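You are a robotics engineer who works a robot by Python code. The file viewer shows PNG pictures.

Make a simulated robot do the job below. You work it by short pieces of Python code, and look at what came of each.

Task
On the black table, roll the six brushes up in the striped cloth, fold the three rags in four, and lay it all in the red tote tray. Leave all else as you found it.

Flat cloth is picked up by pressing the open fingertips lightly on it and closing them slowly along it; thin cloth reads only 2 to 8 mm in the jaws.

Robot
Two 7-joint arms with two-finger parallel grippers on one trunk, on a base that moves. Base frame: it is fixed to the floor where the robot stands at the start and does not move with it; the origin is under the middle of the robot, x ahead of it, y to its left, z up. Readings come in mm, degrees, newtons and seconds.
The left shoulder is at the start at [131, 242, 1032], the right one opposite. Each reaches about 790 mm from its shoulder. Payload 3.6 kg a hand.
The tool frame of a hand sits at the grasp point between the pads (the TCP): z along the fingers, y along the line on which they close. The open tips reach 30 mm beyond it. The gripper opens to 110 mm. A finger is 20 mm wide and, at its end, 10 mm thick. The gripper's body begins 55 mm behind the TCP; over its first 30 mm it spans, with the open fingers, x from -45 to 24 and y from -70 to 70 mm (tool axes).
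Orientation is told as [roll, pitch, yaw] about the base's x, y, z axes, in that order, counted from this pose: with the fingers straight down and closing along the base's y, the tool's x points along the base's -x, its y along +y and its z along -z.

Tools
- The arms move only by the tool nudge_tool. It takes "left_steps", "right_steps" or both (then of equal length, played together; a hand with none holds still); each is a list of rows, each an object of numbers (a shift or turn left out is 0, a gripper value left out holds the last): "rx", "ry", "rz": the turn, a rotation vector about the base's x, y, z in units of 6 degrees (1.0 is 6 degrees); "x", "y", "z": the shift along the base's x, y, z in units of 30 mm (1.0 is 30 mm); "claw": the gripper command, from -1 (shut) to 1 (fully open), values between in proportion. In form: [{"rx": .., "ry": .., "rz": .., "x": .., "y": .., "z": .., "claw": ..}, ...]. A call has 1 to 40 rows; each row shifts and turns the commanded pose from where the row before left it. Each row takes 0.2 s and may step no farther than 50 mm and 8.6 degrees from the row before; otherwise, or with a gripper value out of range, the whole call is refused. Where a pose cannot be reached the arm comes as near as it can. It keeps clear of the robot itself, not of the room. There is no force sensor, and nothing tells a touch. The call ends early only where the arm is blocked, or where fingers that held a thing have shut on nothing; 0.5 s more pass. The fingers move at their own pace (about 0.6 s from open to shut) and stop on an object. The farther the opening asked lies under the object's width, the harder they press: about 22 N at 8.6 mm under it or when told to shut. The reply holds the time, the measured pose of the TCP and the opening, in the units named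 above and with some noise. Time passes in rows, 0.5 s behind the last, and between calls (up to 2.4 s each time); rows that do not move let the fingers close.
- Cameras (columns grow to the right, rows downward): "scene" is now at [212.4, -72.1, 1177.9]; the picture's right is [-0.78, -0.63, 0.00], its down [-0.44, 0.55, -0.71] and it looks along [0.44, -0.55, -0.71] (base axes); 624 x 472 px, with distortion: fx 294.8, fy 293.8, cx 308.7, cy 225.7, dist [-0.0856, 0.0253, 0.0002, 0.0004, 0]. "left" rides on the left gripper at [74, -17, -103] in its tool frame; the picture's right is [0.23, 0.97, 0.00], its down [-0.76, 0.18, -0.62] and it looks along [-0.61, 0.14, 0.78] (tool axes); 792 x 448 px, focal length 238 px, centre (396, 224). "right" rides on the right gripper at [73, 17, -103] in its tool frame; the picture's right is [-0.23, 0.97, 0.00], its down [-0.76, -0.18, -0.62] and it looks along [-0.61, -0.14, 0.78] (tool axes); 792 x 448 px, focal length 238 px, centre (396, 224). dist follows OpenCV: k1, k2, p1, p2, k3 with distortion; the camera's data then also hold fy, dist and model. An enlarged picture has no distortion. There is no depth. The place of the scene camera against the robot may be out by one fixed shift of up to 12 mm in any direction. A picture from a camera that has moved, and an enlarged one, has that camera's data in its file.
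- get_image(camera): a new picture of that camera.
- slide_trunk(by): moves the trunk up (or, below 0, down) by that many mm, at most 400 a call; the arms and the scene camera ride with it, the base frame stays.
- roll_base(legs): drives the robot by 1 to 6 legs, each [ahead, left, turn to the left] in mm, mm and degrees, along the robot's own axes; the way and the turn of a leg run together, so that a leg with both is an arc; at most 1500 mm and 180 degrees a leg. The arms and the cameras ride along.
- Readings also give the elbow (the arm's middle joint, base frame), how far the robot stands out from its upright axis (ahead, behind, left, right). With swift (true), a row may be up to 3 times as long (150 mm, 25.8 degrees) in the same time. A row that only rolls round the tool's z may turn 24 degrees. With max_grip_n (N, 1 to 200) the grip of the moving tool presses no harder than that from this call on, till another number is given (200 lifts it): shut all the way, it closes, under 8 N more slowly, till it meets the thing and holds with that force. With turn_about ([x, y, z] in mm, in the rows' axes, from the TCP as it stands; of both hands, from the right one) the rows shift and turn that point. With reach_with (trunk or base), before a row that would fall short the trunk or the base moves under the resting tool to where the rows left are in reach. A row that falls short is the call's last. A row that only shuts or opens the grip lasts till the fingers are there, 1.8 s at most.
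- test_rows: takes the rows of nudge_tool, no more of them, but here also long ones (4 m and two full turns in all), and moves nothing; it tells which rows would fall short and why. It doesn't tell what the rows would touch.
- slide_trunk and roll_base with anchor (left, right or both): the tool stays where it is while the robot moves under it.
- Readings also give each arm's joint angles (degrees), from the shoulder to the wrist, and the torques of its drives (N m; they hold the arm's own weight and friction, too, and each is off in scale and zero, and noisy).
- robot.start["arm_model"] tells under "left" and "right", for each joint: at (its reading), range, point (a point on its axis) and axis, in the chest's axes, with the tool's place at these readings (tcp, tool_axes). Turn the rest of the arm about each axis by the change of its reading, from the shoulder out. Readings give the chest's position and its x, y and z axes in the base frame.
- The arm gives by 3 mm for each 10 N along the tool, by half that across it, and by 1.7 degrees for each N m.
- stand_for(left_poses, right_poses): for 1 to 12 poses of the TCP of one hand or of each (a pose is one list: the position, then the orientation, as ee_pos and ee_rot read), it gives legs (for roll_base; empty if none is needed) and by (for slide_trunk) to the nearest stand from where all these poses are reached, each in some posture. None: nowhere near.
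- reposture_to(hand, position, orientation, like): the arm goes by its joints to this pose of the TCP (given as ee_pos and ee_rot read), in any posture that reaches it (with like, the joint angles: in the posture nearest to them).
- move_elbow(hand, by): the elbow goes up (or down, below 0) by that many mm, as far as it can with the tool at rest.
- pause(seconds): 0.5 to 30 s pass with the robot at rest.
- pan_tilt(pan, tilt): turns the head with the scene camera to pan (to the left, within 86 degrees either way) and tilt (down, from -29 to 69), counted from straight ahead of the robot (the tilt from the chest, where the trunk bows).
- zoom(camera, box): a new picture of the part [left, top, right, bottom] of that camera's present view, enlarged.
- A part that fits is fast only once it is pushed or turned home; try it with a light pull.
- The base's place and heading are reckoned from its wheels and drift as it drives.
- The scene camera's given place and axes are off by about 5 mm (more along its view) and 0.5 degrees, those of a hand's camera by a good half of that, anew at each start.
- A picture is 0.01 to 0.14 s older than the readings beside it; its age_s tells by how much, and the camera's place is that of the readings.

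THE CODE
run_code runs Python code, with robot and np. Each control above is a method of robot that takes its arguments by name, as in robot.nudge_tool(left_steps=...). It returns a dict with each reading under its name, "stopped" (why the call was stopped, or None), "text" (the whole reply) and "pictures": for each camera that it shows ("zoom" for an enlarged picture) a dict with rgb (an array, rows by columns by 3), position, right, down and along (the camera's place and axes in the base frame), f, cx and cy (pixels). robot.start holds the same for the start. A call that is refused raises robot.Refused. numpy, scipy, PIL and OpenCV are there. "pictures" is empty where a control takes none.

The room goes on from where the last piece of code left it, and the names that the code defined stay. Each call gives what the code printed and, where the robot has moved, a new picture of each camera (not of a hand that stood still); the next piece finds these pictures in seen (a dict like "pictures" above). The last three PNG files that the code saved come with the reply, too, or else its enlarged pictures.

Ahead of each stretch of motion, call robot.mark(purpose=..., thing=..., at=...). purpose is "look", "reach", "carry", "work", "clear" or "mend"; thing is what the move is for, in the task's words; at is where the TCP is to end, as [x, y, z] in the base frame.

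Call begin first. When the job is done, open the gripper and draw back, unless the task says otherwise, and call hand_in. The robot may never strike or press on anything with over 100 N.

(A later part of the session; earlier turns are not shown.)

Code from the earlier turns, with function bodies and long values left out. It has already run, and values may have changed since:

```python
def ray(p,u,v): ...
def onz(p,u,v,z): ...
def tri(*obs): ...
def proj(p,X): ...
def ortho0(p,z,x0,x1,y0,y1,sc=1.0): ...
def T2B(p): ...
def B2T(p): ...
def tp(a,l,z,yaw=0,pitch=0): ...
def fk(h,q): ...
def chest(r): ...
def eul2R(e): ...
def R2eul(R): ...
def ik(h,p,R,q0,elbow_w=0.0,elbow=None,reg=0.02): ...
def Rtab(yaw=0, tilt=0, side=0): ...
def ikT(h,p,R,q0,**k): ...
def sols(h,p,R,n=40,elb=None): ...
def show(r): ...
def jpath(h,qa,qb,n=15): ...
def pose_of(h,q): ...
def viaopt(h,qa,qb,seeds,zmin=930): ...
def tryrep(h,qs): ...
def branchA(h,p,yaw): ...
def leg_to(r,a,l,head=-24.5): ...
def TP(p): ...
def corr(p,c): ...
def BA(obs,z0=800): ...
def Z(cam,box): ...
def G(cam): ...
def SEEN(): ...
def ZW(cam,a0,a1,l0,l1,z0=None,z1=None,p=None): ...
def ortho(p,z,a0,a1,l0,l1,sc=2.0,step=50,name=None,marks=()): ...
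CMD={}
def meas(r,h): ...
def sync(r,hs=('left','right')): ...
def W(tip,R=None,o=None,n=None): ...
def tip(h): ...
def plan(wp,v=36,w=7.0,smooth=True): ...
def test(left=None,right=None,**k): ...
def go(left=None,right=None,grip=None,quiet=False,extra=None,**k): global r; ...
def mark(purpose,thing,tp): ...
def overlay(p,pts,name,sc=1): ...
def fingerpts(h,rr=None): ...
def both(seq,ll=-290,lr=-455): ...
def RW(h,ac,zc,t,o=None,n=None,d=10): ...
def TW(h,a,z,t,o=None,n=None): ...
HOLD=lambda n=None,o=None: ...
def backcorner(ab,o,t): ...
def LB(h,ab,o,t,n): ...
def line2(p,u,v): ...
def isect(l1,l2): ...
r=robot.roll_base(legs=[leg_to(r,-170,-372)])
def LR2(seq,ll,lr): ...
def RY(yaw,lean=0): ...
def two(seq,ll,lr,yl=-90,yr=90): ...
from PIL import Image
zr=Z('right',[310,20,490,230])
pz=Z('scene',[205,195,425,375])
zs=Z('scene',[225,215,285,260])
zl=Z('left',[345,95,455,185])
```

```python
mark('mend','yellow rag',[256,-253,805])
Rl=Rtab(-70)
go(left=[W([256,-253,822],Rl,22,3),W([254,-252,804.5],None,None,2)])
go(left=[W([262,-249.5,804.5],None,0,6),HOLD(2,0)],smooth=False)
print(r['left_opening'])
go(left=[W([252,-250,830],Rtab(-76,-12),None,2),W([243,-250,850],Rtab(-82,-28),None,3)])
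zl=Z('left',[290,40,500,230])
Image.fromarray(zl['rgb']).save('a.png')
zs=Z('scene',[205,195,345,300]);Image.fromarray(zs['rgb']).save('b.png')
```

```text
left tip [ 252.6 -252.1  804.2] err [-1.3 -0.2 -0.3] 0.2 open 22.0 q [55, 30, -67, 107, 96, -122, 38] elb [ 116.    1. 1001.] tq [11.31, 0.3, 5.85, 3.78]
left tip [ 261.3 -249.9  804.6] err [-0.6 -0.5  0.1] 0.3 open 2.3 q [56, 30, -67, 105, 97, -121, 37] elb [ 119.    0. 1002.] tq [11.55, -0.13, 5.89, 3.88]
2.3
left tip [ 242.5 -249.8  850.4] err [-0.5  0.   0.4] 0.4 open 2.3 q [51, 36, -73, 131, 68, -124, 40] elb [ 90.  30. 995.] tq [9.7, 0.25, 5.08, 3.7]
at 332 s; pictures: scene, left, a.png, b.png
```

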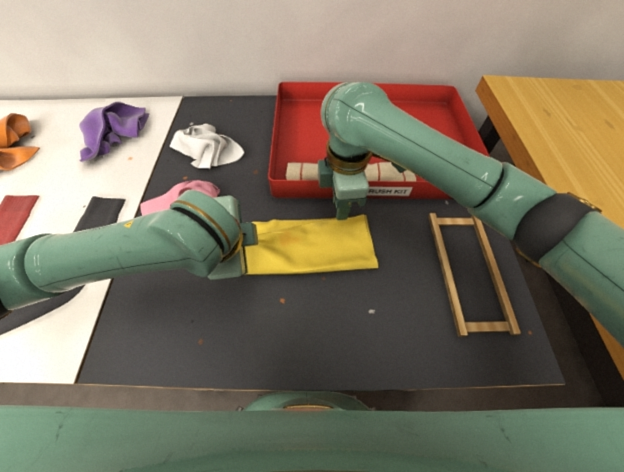

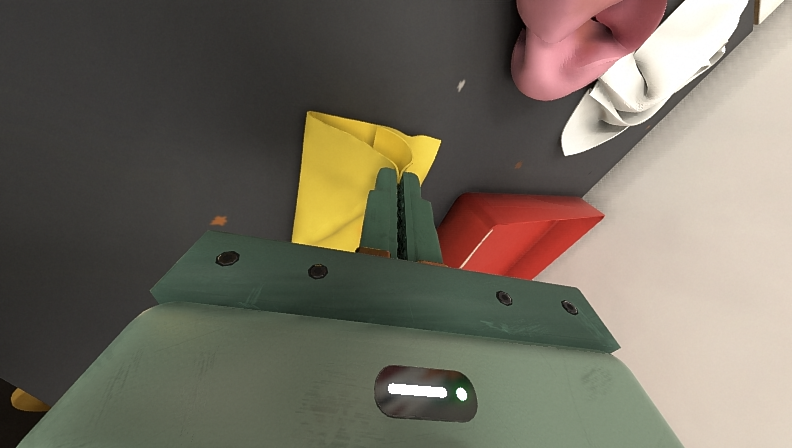

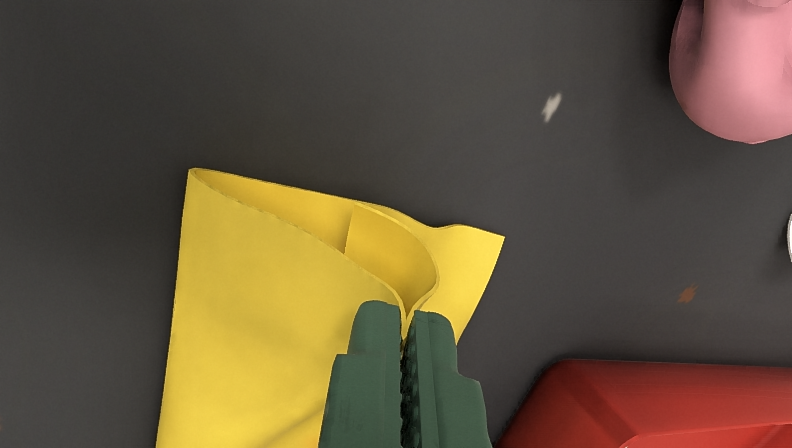

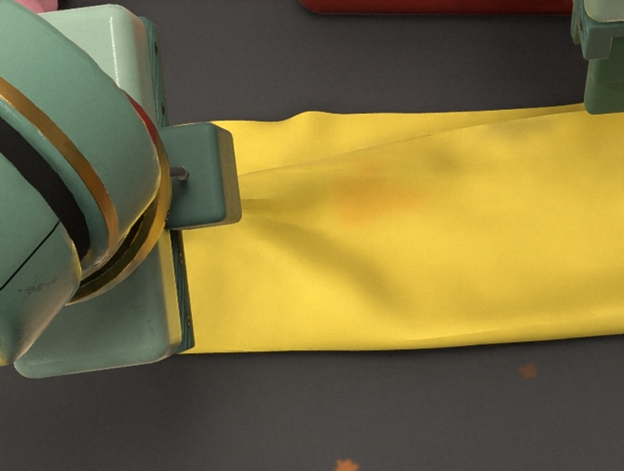

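```python
for nm,(u,v) in dict(corner=(355,205),bend=(438,277),fold=(190,169),low=(504,237),edge2=(345,252)).items():
    print(nm,[np.round(onz(zl,u,v,z)).tolist() for z in (800,810,820,830,840)])
z2=Z('left',[355,105,445,195]);Image.fromarray(z2['rgb']).save('a.png')
z3=Z('right',[300,100,500,260]);Image.fromarray(z3['rgb']).save('b.png')
ortho(zs,800,150,360,-450,-200,sc=3,name='c.png')
```

```text
corner [[247.0, -233.0, 800.0], [242.0, -229.0, 810.0], [236.0, -226.0, 820.0], [230.0, -222.0, 830.0], [224.0, -219.0, 840.0]]
bend [[290.0, -252.0, 800.0], [281.0, -247.0, 810.0], [273.0, -243.0, 820.0], [264.0, -238.0, 830.0], [256.0, -233.0, 840.0]]
fold [[198.0, -233.0, 800.0], [196.0, -229.0, 810.0], [193.0, -226.0, 820.0], [190.0, -222.0, 830.0], [188.0, -219.0, 840.0]]
low [[311.0, -232.0, 800.0], [301.0, -229.0, 810.0], [291.0, -226.0, 820.0], [282.0, -222.0, 830.0], [272.0, -219.0, 840.0]]
edge2 [[249.0, -248.0, 800.0], [243.0, -244.0, 810.0], [237.0, -239.0, 820.0], [232.0, -235.0, 830.0], [226.0, -230.0, 840.0]]
at 332 s; pictures: a.png, b.png, c.png
```

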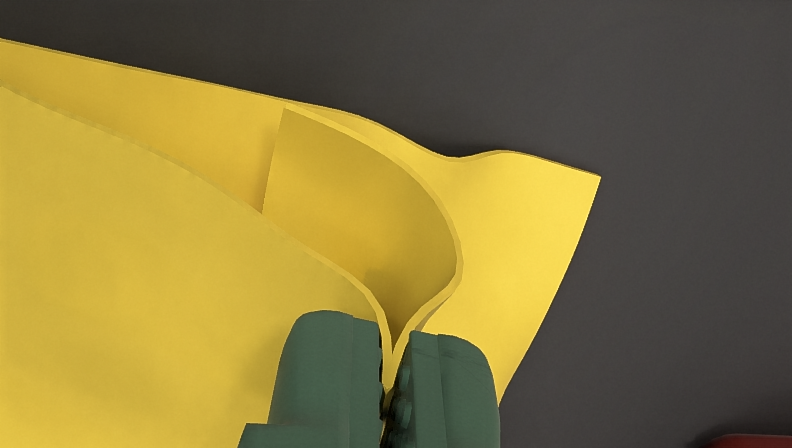

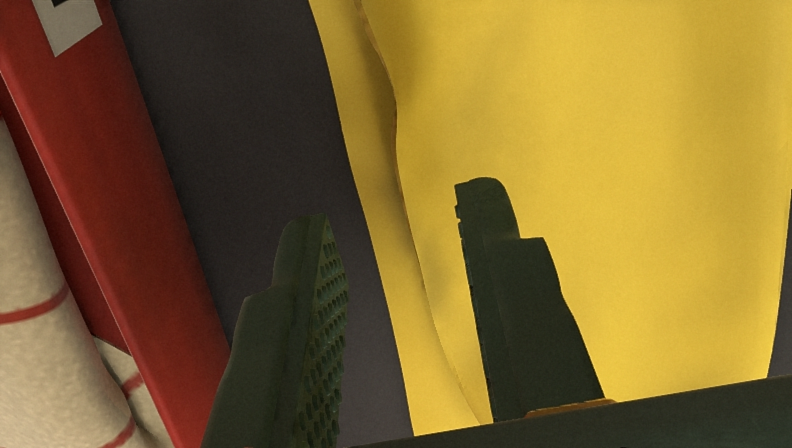

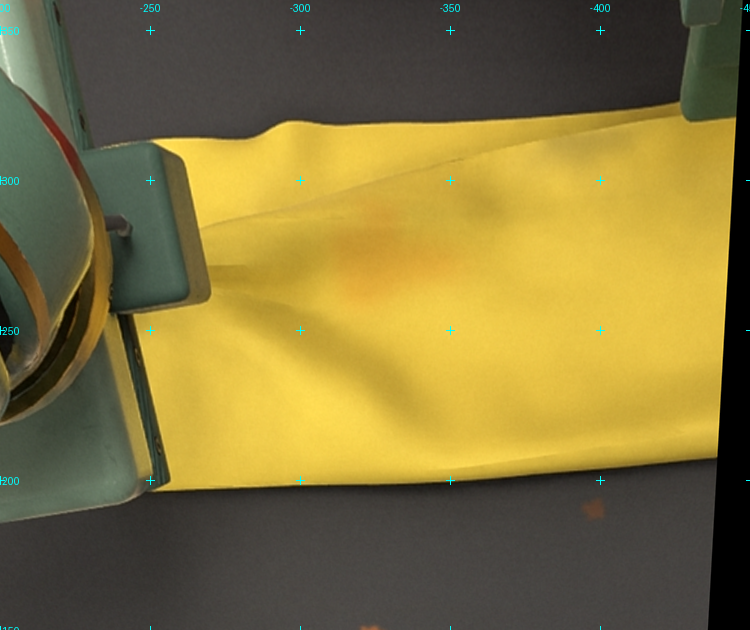

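```python
w=[W([238,-250,870],Rtab(-84,-42),None,3)]
print(test(left=w)[:200])
go(left=w)
z2=Z('left',[330,90,460,200]);Image.fromarray(z2['rgb']).save('a.png')
zs=Z('scene',[205,195,345,300]);Image.fromarray(zs['rgb']).save('b.png')
```

```text
3 rows: every row is in reach
every row is in reach
left tip [ 237.  -250.3  869.8] err [-1.  -0.2 -0.2] 0.2 open 2.3 q [48, 37, -79, 138, 49, -126, 42] elb [ 75.  35. 985.] tq [8.21, 1.25, 4.39, 4.31]
at 334 s; pictures: scene, left, a.png, b.png
```

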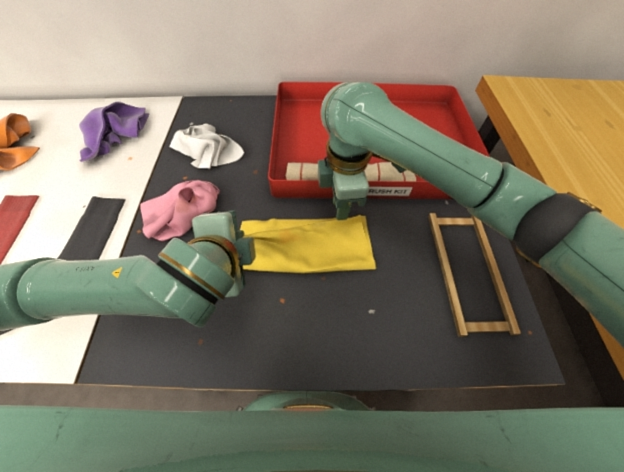

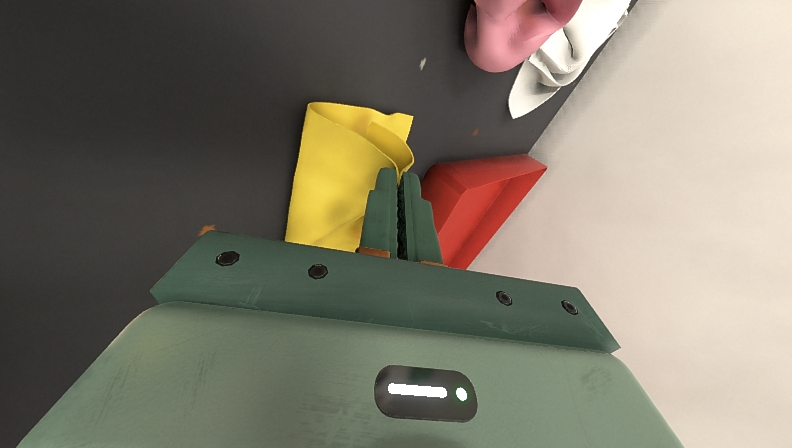

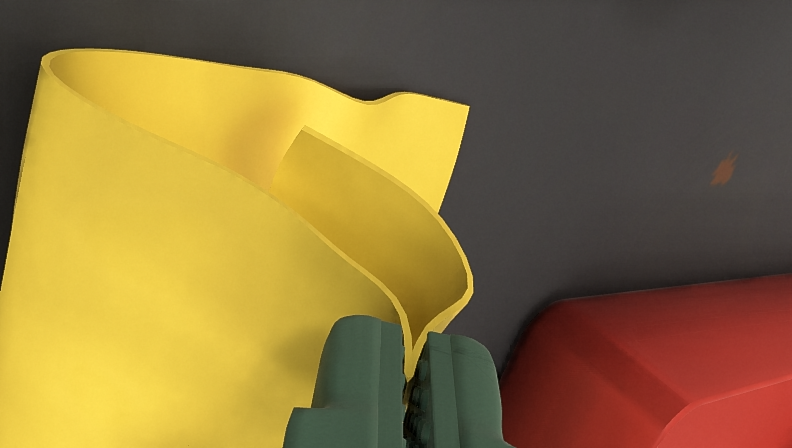

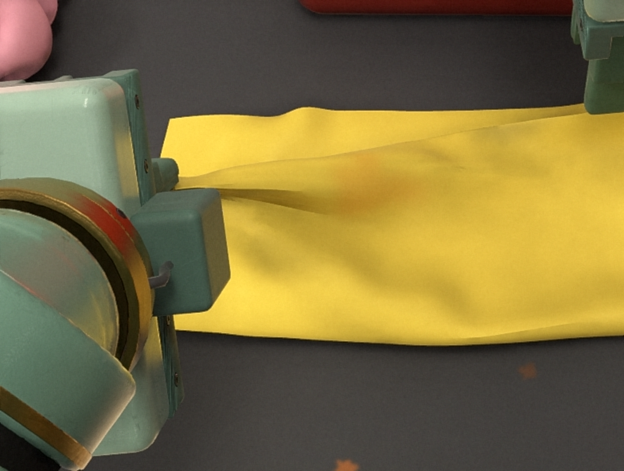

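```python
for nm,(u,v) in dict(corner=(305,127),mid=(440,220),bend=(471,285),fold=(45,55),low=(468,106)).items():
    print(nm,[np.round(onz(z2,u,v,z)).tolist() for z in (800,810,820,830,840,850,860)])
print(z2['position'])
```

```text
corner [[269.0, -238.0, 800.0], [260.0, -234.0, 810.0], [251.0, -230.0, 820.0], [242.0, -226.0, 830.0], [233.0, -222.0, 840.0], [224.0, -218.0, 850.0], [214.0, -214.0, 860.0]]
mid [[320.0, -258.0, 800.0], [308.0, -253.0, 810.0], [295.0, -248.0, 820.0], [283.0, -242.0, 830.0], [270.0, -237.0, 840.0], [258.0, -232.0, 850.0], [245.0, -227.0, 860.0]]
bend [[343.0, -278.0, 800.0], [329.0, -271.0, 810.0], [315.0, -265.0, 820.0], [301.0, -258.0, 830.0], [287.0, -251.0, 840.0], [273.0, -245.0, 850.0], [259.0, -238.0, 860.0]]
fold [[213.0, -230.0, 800.0], [207.0, -227.0, 810.0], [202.0, -223.0, 820.0], [197.0, -220.0, 830.0], [191.0, -216.0, 840.0], [186.0, -213.0, 850.0], [180.0, -209.0, 860.0]]
low [[315.0, -230.0, 800.0], [303.0, -227.0, 810.0], [291.0, -224.0, 820.0], [279.0, -220.0, 830.0], [266.0, -217.0, 840.0], [254.0, -213.0, 850.0], [242.0, -210.0, 860.0]]
[ 130.9 -178.1  952. ]
at 334 s; pictures: none, as the robot has not moved
```

```python
mark('work','yellow rag',[235,-250,840])
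w=[W([268,-250,869],None,None,2),W([279,-250,850],None,None,2),W([255,-250,847],Rtab(-84,-36),None,2),W([235,-250,842],Rtab(-84,-28),None,2)]
print(test(left=w)[:200])
go(left=w)
z2=Z('left',[300,80,480,210]);Image.fromarray(z2['rgb']).save('a.png')
zs=Z('scene',[205,195,345,300]);Image.fromarray(zs['rgb']).save('b.png')
```

```text
8 rows: every row is in reach
every row is in reach
left tip [ 234.  -249.1  842.1] err [-1.   0.8  0.1] 0.3 open 2.3 q [51, 36, -75, 132, 66, -123, 39] elb [ 86.  33. 993.] tq [9.33, 0.25, 5.21, 3.73]
at 336 s; pictures: scene, left, a.png, b.png
```

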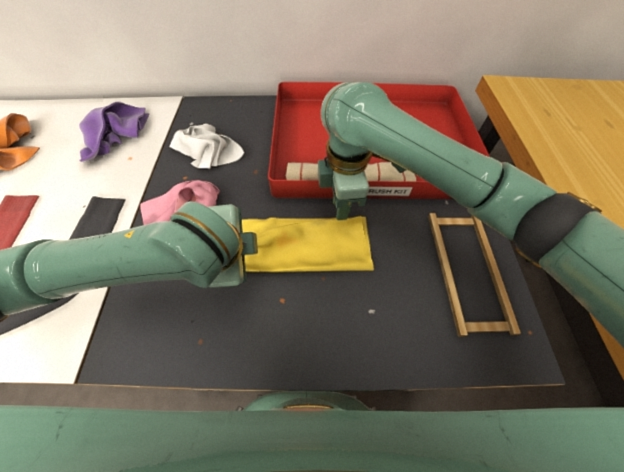

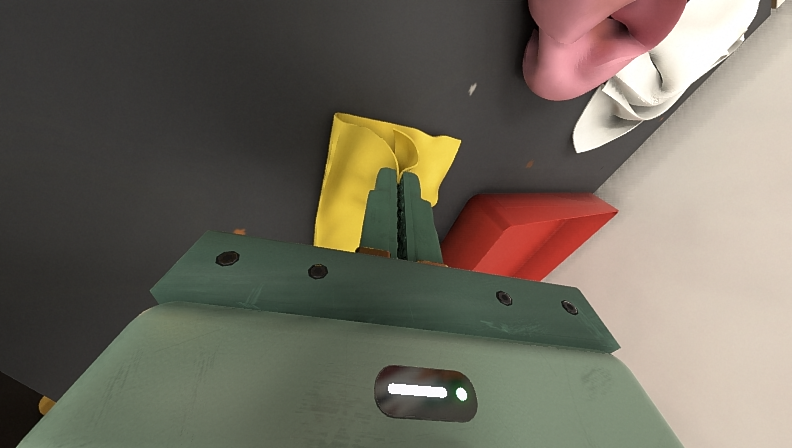

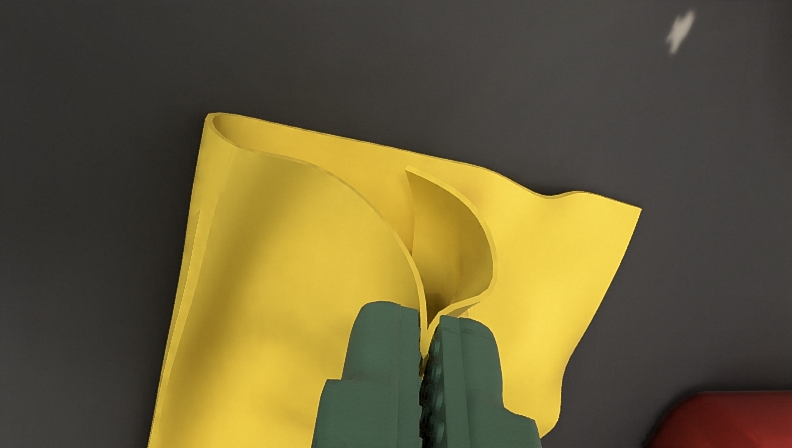

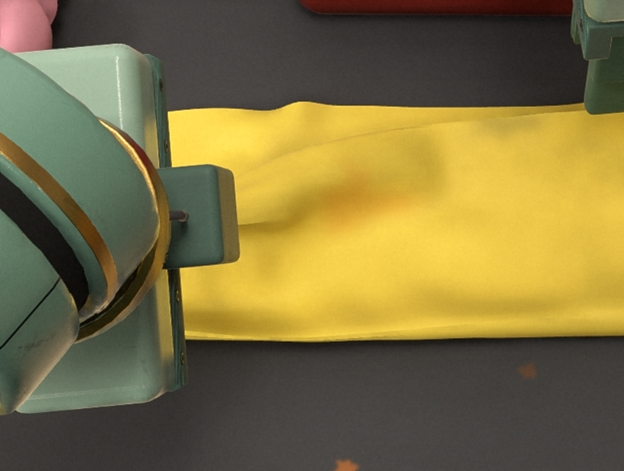

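```python
for nm,(u,v) in dict(corner=(408,168),mid=(470,208),bend=(492,285),fold=(210,115),low=(641,208),edge=(413,252)).items():
    print(nm,[np.round(onz(z2,u,v,z)).tolist() for z in (800,805,810,820,830,840)])
z3=Z('left',[370,115,435,185]);Image.fromarray(z3['rgb']).save('a.png')
ortho(zs,800,150,360,-450,-200,sc=3,name='c.png')
```

```text
corner [[248.0, -228.0, 800.0], [245.0, -226.0, 805.0], [242.0, -225.0, 810.0], [235.0, -221.0, 820.0], [229.0, -218.0, 830.0], [222.0, -215.0, 840.0]]
mid [[267.0, -234.0, 800.0], [263.0, -233.0, 805.0], [259.0, -231.0, 810.0], [251.0, -227.0, 820.0], [244.0, -223.0, 830.0], [236.0, -219.0, 840.0]]
bend [[282.0, -253.0, 800.0], [278.0, -250.0, 805.0], [273.0, -248.0, 810.0], [265.0, -243.0, 820.0], [256.0, -238.0, 830.0], [247.0, -233.0, 840.0]]
fold [[205.0, -225.0, 800.0], [203.0, -224.0, 805.0], [201.0, -222.0, 810.0], [198.0, -219.0, 820.0], [194.0, -216.0, 830.0], [191.0, -212.0, 840.0]]
low [[319.0, -228.0, 800.0], [313.0, -226.0, 805.0], [307.0, -224.0, 810.0], [296.0, -221.0, 820.0], [285.0, -218.0, 830.0], [274.0, -214.0, 840.0]]
edge [[256.0, -246.0, 800.0], [253.0, -244.0, 805.0], [249.0, -242.0, 810.0], [242.0, -237.0, 820.0], [235.0, -233.0, 830.0], [228.0, -228.0, 840.0]]
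at 336 s; pictures: a.png, c.png
```

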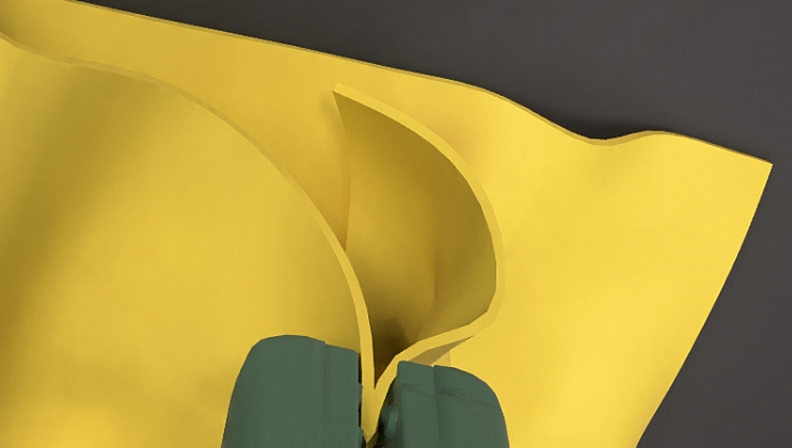

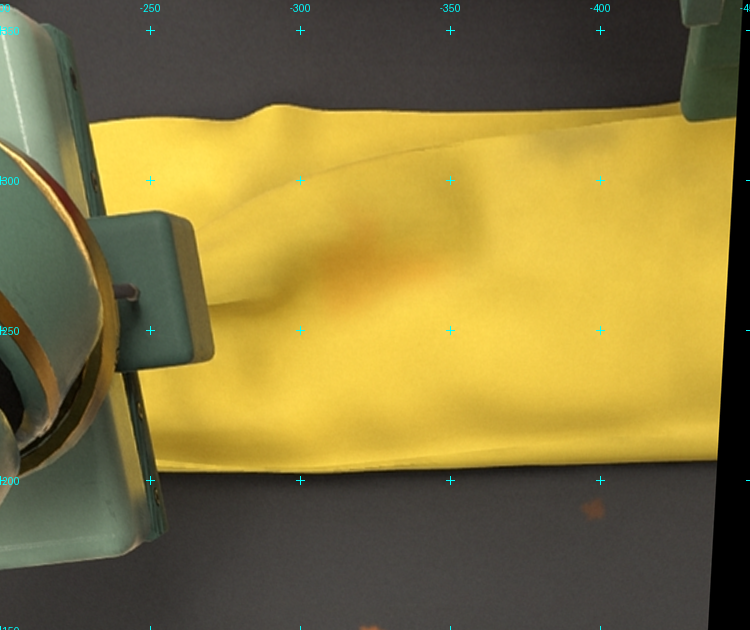

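```python
mark('clear','yellow rag',[250,-250,880])
CMD['left'][2]=0
go(left=[W([254,-252,856],Rtab(-84,-42),None,3)])
CMD['left'][2]=2.5
go(left=[W([259,-252,856],None,36,2),W([252,-245,882],Rtab(-86,-25),None,3)])
z2=Z('left',[300,60,480,200]);Image.fromarray(z2['rgb']).save('a.png')
zs=Z('scene',[205,195,425,375]);ortho(zs,800,120,400,-560,-180,sc=2.5,name='c.png')
```

```text
left tip [ 253.1 -251.7  856.2] err [-0.9  0.4  0.2] 0.2 open 2.3 q [48, 37, -79, 134, 46, -120, 38] elb [ 77.  35. 986.] tq [8.26, 1.15, 4.84, 4.43]
left tip [ 251.1 -244.7  881.7] err [-0.9  0.3 -0.3] 0.2 open 36.5 q [57, 36, -70, 132, 81, -128, 38] elb [ 107.   32. 1016.] tq [10.46, 0.71, 5.25, 3.46]
at 338 s; pictures: scene, left, a.png, c.png
```

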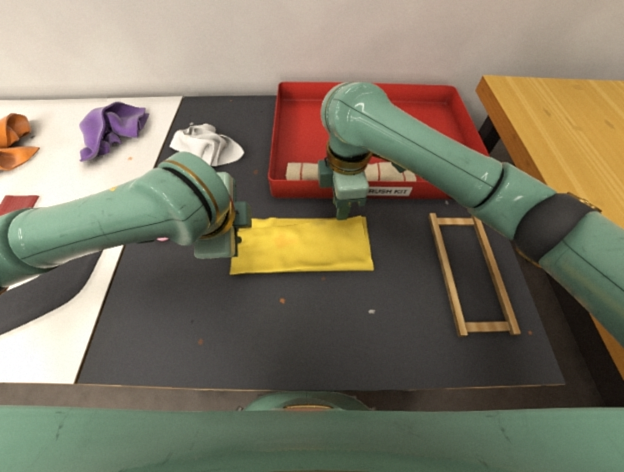

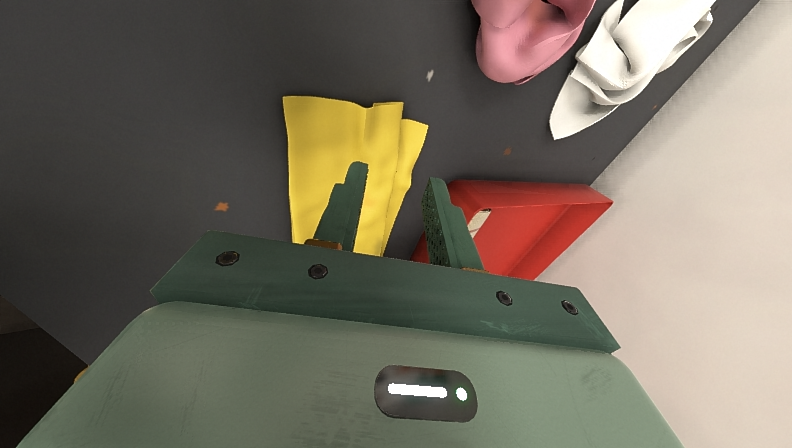

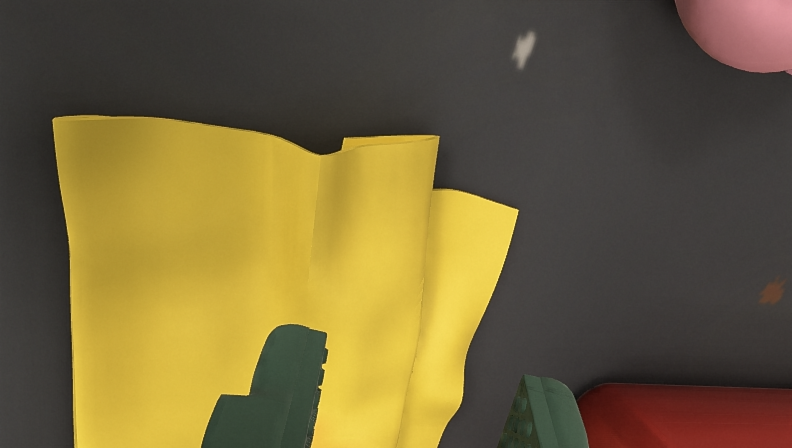

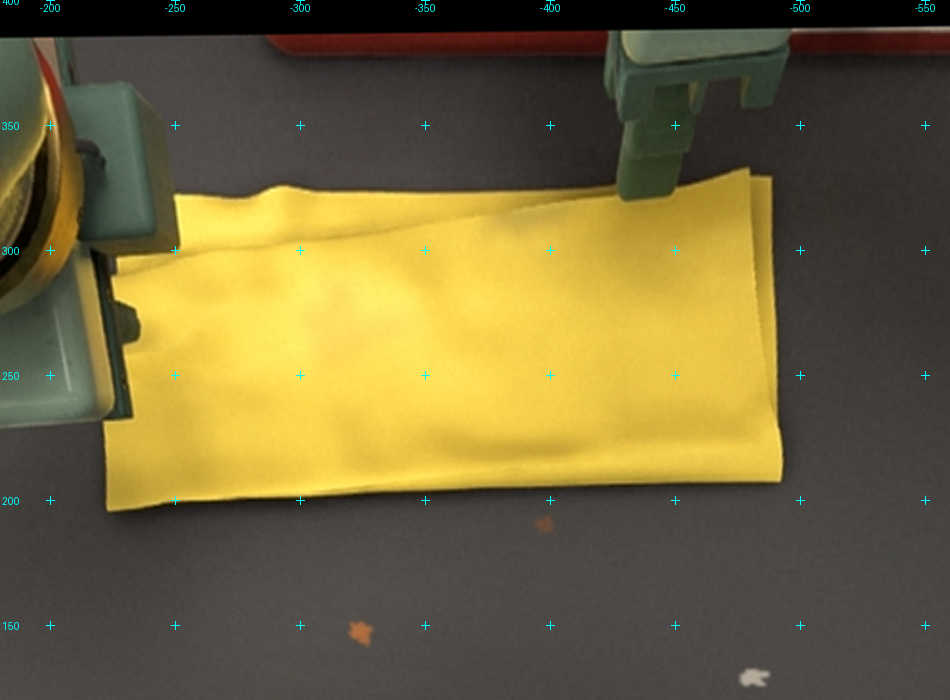

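```python
for nm,(u,v) in dict(bend0=(439,136),bend1=(428,220),bend2=(420,310),bend3=(405,420),tip=(344,138),hump=(322,155),fold=(53,119),low=(518,210),low2=(440,189)).items():
    print(nm,[np.round(onz(z2,u,v,z)).tolist() for z in (798,803,808)])
z3=Z('left',[355,85,435,165]);Image.fromarray(z3['rgb']).save('a.png')
z4=Z('scene',[225,205,325,280]);Image.fromarray(z4['rgb']).save('b.png')
z5=Z('right',[330,40,470,260]);Image.fromarray(z5['rgb']).save('c.png')
for yaw in (-90,-60,-35,-15):
    for p in ([160,-290,815],[188,-298,815]):
        print(yaw,p,test(left=[W(p,Rtab(yaw))])[:150].replace('\n',' | '))
```

```text
bend0 [[289.0, -214.0, 798.0], [286.0, -213.0, 803.0], [283.0, -212.0, 808.0]]
bend1 [[293.0, -236.0, 798.0], [290.0, -234.0, 803.0], [287.0, -233.0, 808.0]]
bend2 [[300.0, -263.0, 798.0], [297.0, -261.0, 803.0], [294.0, -259.0, 808.0]]
bend3 [[308.0, -305.0, 798.0], [305.0, -301.0, 803.0], [301.0, -298.0, 808.0]]
tip [[262.0, -219.0, 798.0], [260.0, -218.0, 803.0], [258.0, -217.0, 808.0]]
hump [[258.0, -224.0, 798.0], [255.0, -223.0, 803.0], [253.0, -221.0, 808.0]]
fold [[195.0, -228.0, 798.0], [195.0, -226.0, 803.0], [194.0, -225.0, 808.0]]
low [[322.0, -229.0, 798.0], [318.0, -227.0, 803.0], [315.0, -226.0, 808.0]]
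low2 [[294.0, -227.0, 798.0], [291.0, -225.0, 803.0], [288.0, -224.0, 808.0]]
4 rows: every row is in reach
-90 [160, -290, 815] every row is in reach
4 rows: every row is in reach
-90 [188, -298, 815] every row is in reach
6 rows: every row is in reach
-60 [160, -290, 815] every row is in reach
6 rows: every row is in reach
-60 [188, -298, 815] every row is in reach
9 rows: every row is in reach
-35 [160, -290, 815] every row is in reach
9 rows: every row is in reach
-35 [188, -298, 815] every row is in reach
11 rows: every row is in reach
-15 [160, -290, 815] every row is in reach
11 rows: every row is in reach
-15 [188, -298, 815] every row is in reach
at 338 s; pictures: scene, a.png, b.png, c.png
```

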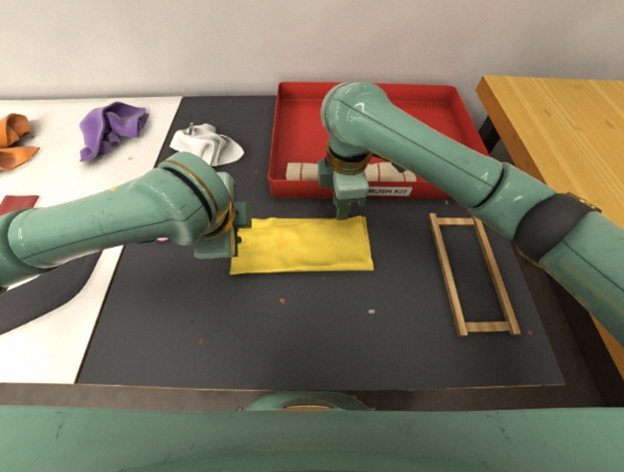

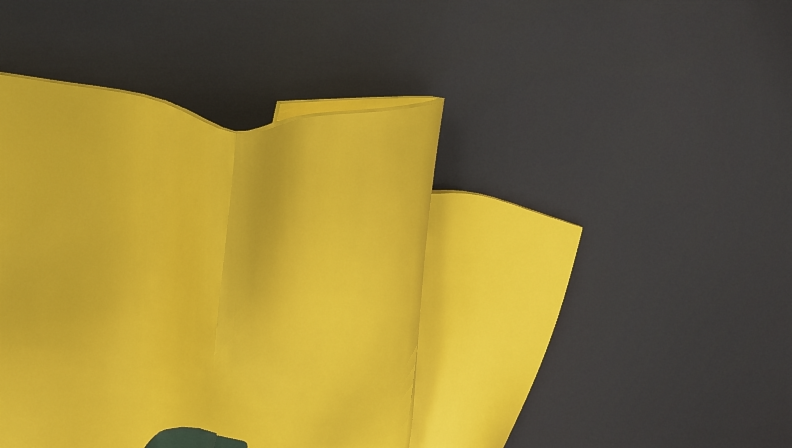

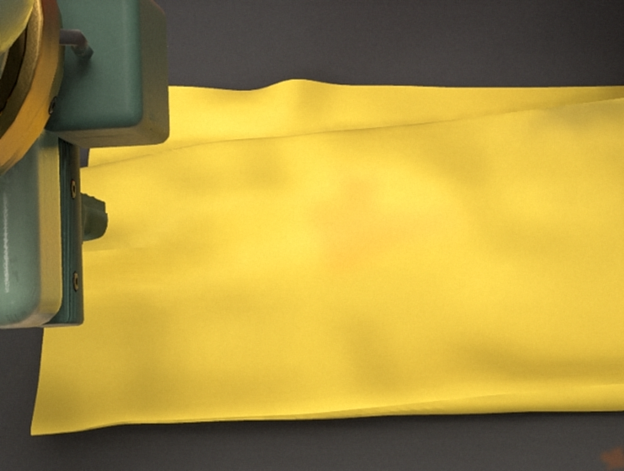

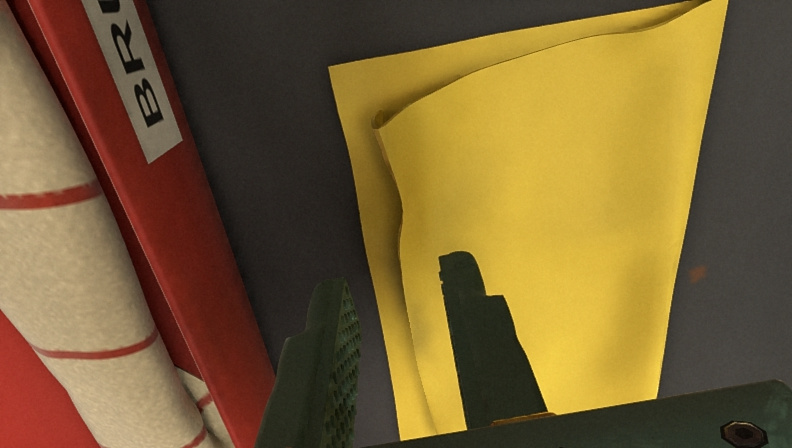

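```python
zs=Z('scene',[325,200,385,245]);Image.fromarray(zs['rgb']).save('a.png')
z5=Z('right',[345,60,425,150]);Image.fromarray(z5['rgb']).save('b.png')
for t in (0,10,20,30):
    for a in (80,95):
        print(t,a,test(left=[W([a,-220,805],Rtab(-90,t))],right=[W([a+10,-465,808],Rtab(90,t))])[:300].replace('\n',' | '))
```

```text
7 rows: every row is in reach
0 80 every row is in reach
7 rows: every row is in reach
0 95 every row is in reach
7 rows: every row is in reach
10 80 every row is in reach
7 rows: every row is in reach
10 95 every row is in reach
7 rows: every row is in reach
20 80 every row is in reach
7 rows: every row is in reach
20 95 every row is in reach
8 rows: every row is in reach
30 80 every row is in reach
8 rows: every row is in reach
30 95 every row is in reach
at 338 s; pictures: scene, a.png, b.png
```

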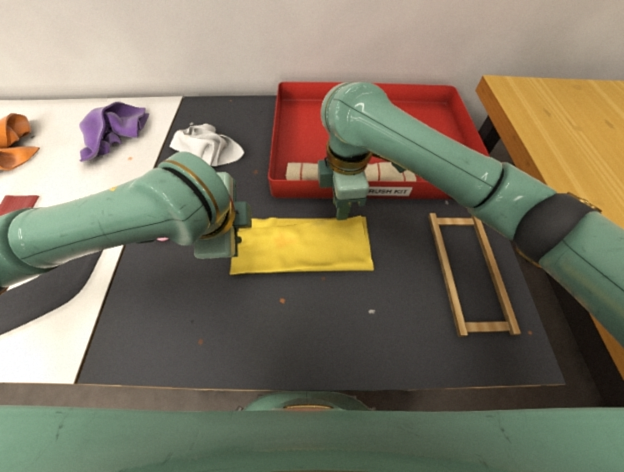

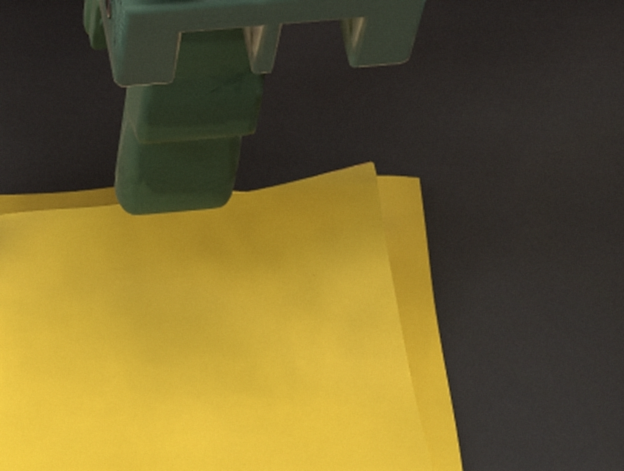

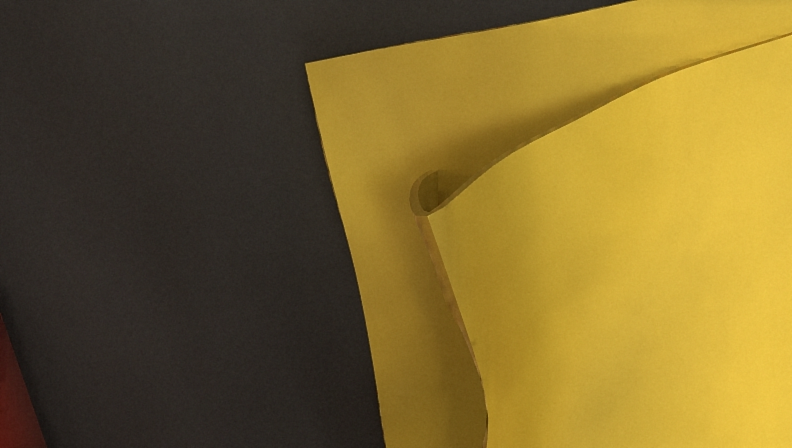

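```python
print('top',tri((zs,373,162),(z5,425,215)))
print('lowcorner',tri((zs,419,178),(z5,305,63)))
print('in',tri((zs,245,191),(z5,487,420)))
for z in (800,805,810): print(z,onz(z5,437,171,z),onz(z5,487,420,z))
print(z5['position'])
```

```text
top (array([ 315.4, -473.6,  825.7]), [0.6, 0.6])
lowcorner (array([ 329.8, -488.3,  799. ]), [0.4, 0.4])
in (array([ 310.1, -448. ,  824.4]), [1.6, 1.6])
800 [ 314.4 -473.2  800. ] [ 311.3 -437.8  800. ]
805 [ 314.2 -474.1  805. ] [ 311.3 -439.6  805. ]
810 [ 314.1 -474.9  810. ] [ 311.2 -441.4  810. ]
[ 309.3 -504.6  984. ]
at 338 s; pictures: none, as the robot has not moved
```

```python
mark('mend','yellow rag',[280,-217,800])
go(left=[W([281,-217,822],Rtab(-79,0),25,3),W([281,-217,799.5],None,None,2)],
   right=[W([309,-462,842],Rtab(93),26,3),W([309,-462,812],None,None,2)])
go(left=[W([270,-219,799.5],None,0,7),HOLD(2,0)],right=[W([311,-462,812],None,0,7),HOLD(2,0)],smooth=False)
zl=Z('left',[330,100,480,230]); zr=Z('right',[320,90,470,220])
Image.fromarray(zl['rgb']).save('a.png'); Image.fromarray(zr['rgb']).save('b.png')
```

```text
left tip [ 280.5 -216.9  800.5] err [-0.4  0.1  1. ] 0.1 open 24.3 q [56, 33, -65, 102, 96, -118, 20] elb [ 112.   18. 1009.] tq [10.98, 1.59, 5.24, 3.04]
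right tip [ 308.  -461.7  811.5] err [-1.   0.3 -0.5] 0.1 open 27.4 q [58, 20, -63, 92, 96, -123, 9] elb [ 142. -697. 1003.] tq [13.92, -0.53, 4.66, 3.53]
left tip [ 270.8 -218.9  800.5] err [0.8 0.2 1. ] 0.2 open 2.3 q [55, 34, -65, 104, 96, -118, 22] elb [ 109.   22. 1008.] tq [9.96, 1.4, 4.47, 2.96]
right tip [ 310.2 -461.5  811.8] err [-0.8  0.5 -0.2] 0.1 open 2.7 q [59, 20, -63, 91, 96, -123, 9] elb [ 142. -696. 1003.] tq [13.34, -0.32, 4.54, 3.58]
at 342 s; pictures: scene, right, left, a.png, b.png
```

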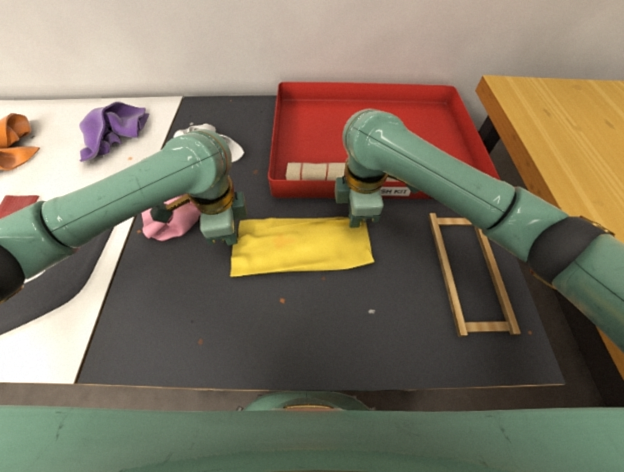

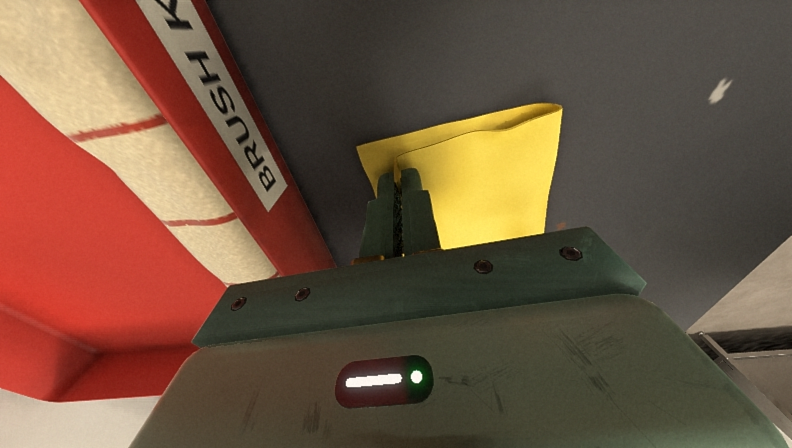

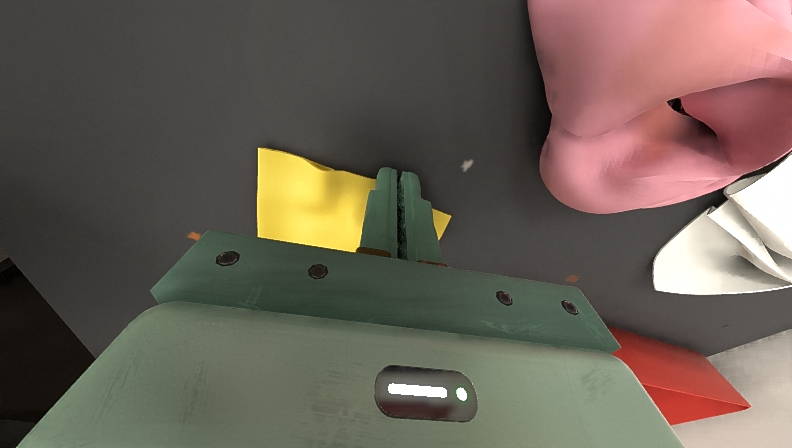

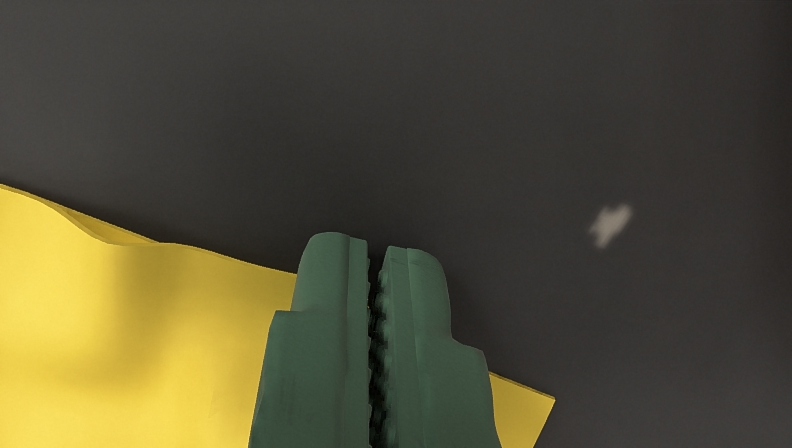

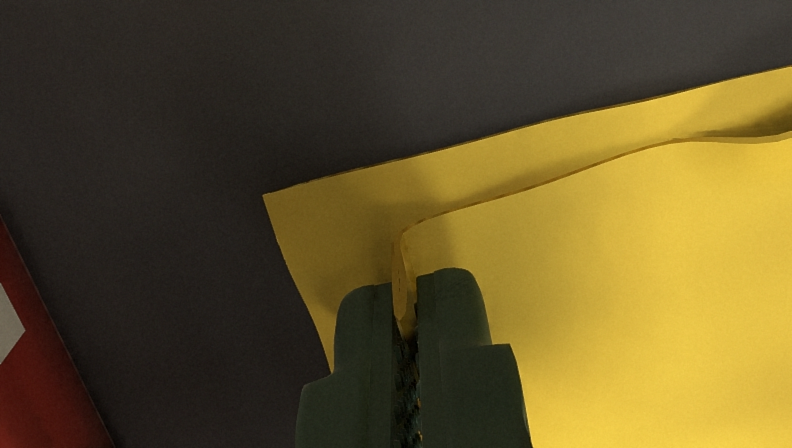

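```python
for t in (0,-10,-20,-30):
    print(t,test(left=[W([190,-220,880],Rtab(-85,t/2)),W([112,-222,803],Rtab(-88,t))],right=[W([200,-462,905],Rtab(92,t/2)),W([98,-462,806],Rtab(90,t))])[:300].replace('\n',' | '))
mark('work','yellow rag',[190,-220,878])
go(left=[W([255,-219,842],Rtab(-82),None,2),W([192,-220,876],Rtab(-85,-3),None,2)],
   right=[W([283,-462,870],Rtab(92),None,2),W([200,-462,902],Rtab(92,-3),None,2)])
zl=Z('left',[300,60,500,230]); zr=Z('right',[300,60,500,230])
Image.fromarray(zl['rgb']).save('a.png'); Image.fromarray(zr['rgb']).save('b.png')
```

```text
9 rows: every row is in reach
0 every row is in reach
9 rows: every row is in reach
-10 every row is in reach
10 rows: left hand would fall short: row 8, 9 (row 8: joint 4 at its end (1 is at the shoulder); short by 12.0 mm and 1.0 degrees; the last pose is in reach with the trunk moved by 50.0 mm; with reach_with the robot looks for a place from which the rows are in reach)
right hand would fall short: row 9, 10 (row 9: the arm would meet the robot's body; short by 13.0 mm and 1.0 degrees; the last pose is in reach with the trunk moved by 100.0 mm; with reach_with the robot looks for a place from which the rows are in reach)
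-20 left hand would fall short: row 8, 9 (row 8: joint 4 at its end (1 is at the shoulder); short by 12.0 mm and 1.0 degrees; the last pose is in reach with the trunk moved by 50.0 mm; with reach_with the robot looks for a place from which the rows are in reach) | right hand would fall short: row 9, 10 (r
10 rows: left hand would fall short: row 7, 8, 9 (row 7: joint 4 at its end (1 is at the shoulder); short by 17.0 mm and 3.0 degrees; the last pose is in reach with the trunk moved by 50.0 mm; with reach_with the robot looks for a place from which the rows are in reach)
right hand would fall short: row 8, 9, 10 (row 8: the arm would meet the robot's body; short by 10.0 mm and 1.0 degrees; the last pose is in reach with the trunk moved by 100.0 mm; with reach_with the robot looks for a place from which the rows are in reach)
-30 left hand would fall short: row 7, 8, 9 (row 7: joint 4 at its end (1 is at the shoulder); short by 17.0 mm and 3.0 degrees; the last pose is in reach with the trunk moved by 50.0 mm; with reach_with the robot looks for a place from which the rows are in reach) | right hand would fall short: row 8, 9,
left tip [ 191.7 -219.9  875.9] err [-0.5  0.2 -0.1] 0.3 open 1.9 q [64, 42, -72, 130, 107, -125, 40] elb [ 111.   58. 1052.] tq [9.88, 0.69, 5.57, 2.39]
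right tip [ 198.8 -461.7  901.4] err [-1.3  0.3 -0.6] 0.2 open 2.7 q [70, 29, -74, 125, 115, -132, 45] elb [ 157. -743. 1058.] tq [12.44, -0.11, 4.68, 2.01]
at 344 s; pictures: scene, right, left, a.png, b.png
```

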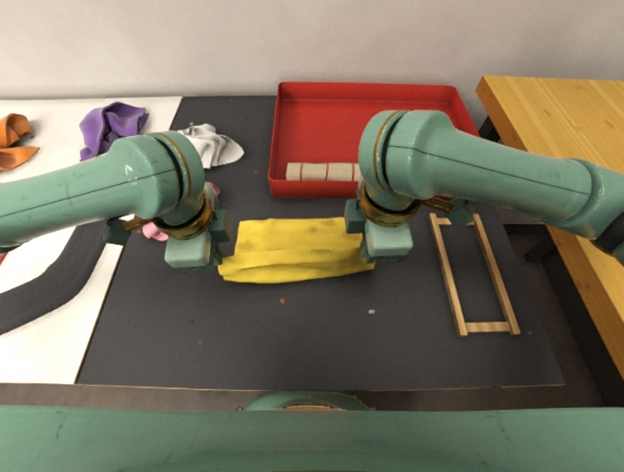

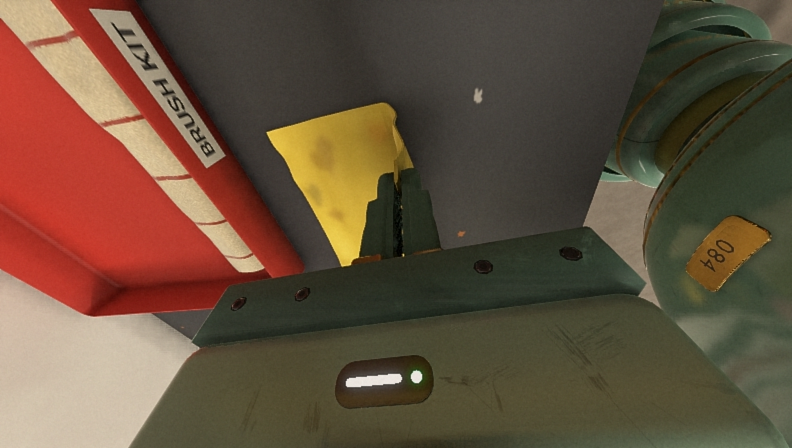

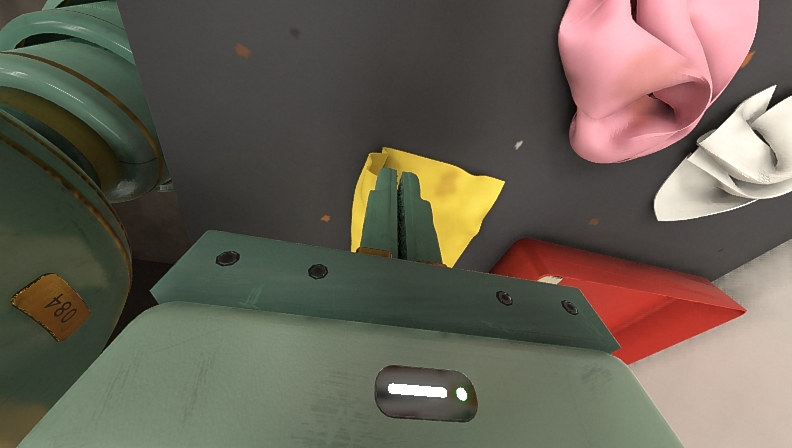

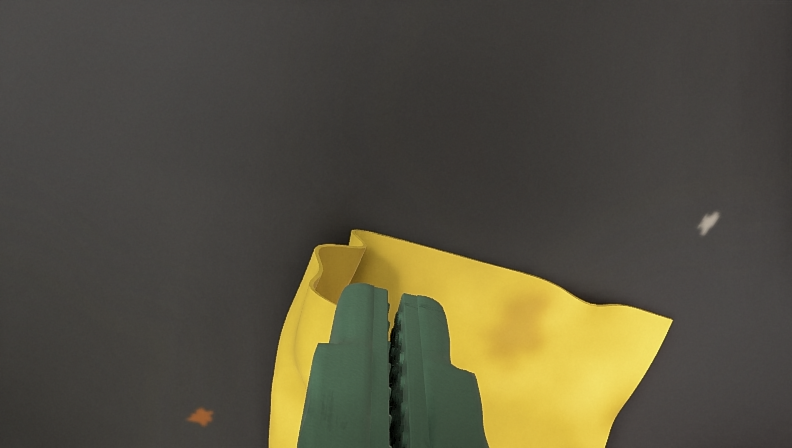

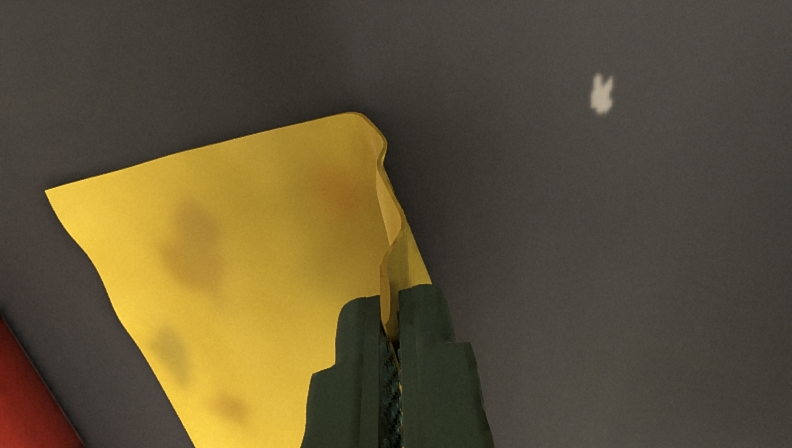

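```python
zs=Z('scene',[185,225,275,293]);Image.fromarray(zs['rgb']).save('a.png')
zs2=Z('scene',[205,195,425,330]);Image.fromarray(zs2['rgb']).save('b.png')
print(proj(zs,np.array([191.7,-219.9,875.9])))
```

```text
[227.9 230.2]
at 344 s; pictures: a.png, b.png
```

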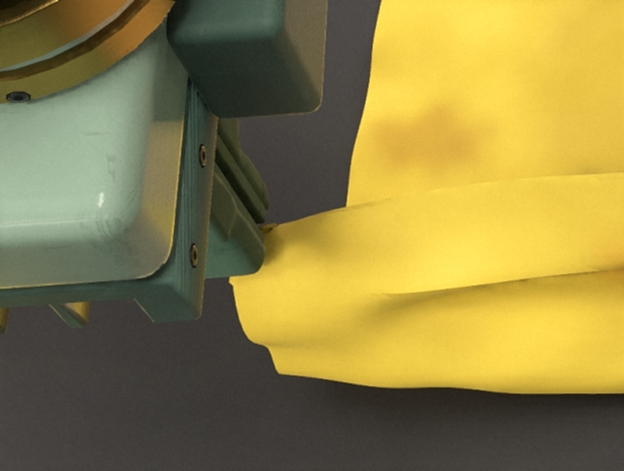

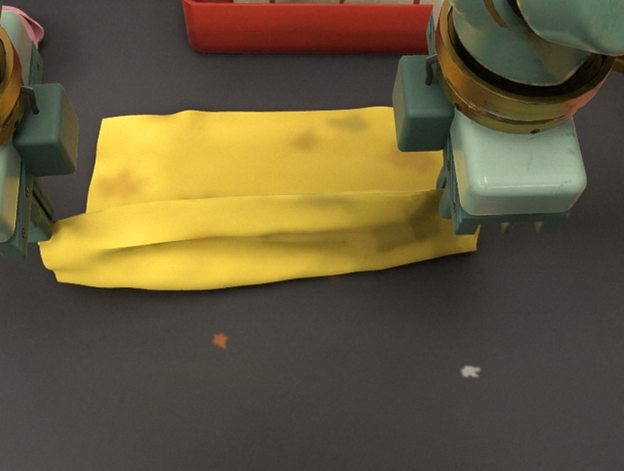

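```python
L=[W([135,-220,862],Rtab(-87,-3),None,2),W([98,-221,828],Rtab(-88,-3),None,2),W([88,-222,804],Rtab(-88,-3),None,2)]
R=[W([140,-462,876],Rtab(91,-3),None,2),W([105,-462,835],Rtab(90,-3),None,2),W([96,-462,808],Rtab(90,-3),None,2)]
t=test(left=L,right=R);print(t[:400])
assert 'every row' in t
mark('work','yellow rag',[88,-222,804])
go(left=L,right=R)
zl=Z('left',[320,100,520,250]); zr=Z('right',[280,80,480,230])
Image.fromarray(zl['rgb']).save('a.png'); Image.fromarray(zr['rgb']).save('b.png')
zs=Z('scene',[195,205,425,375]);ortho(zs,800,40,360,-560,-160,sc=2.4,name='c.png')
```

```text
6 rows: every row is in reach
every row is in reach
left tip [  87.7 -221.8  805. ] err [-0.2  0.3  1. ] 0.1 open 1.9 q [47, 44, -81, 141, 85, -124, 44] elb [ 56.  66. 998.] tq [5.6, 2.3, 2.94, 3.85]
right tip [  95.4 -461.7  808.8] err [-0.7  0.4  0.8] 0.4 open 2.7 q [53, 30, -86, 135, 92, -130, 54] elb [ 102. -746.  985.] tq [8.65, 0.01, 3.04, 3.3]
at 346 s; pictures: scene, right, left, a.png, b.png, c.png
```

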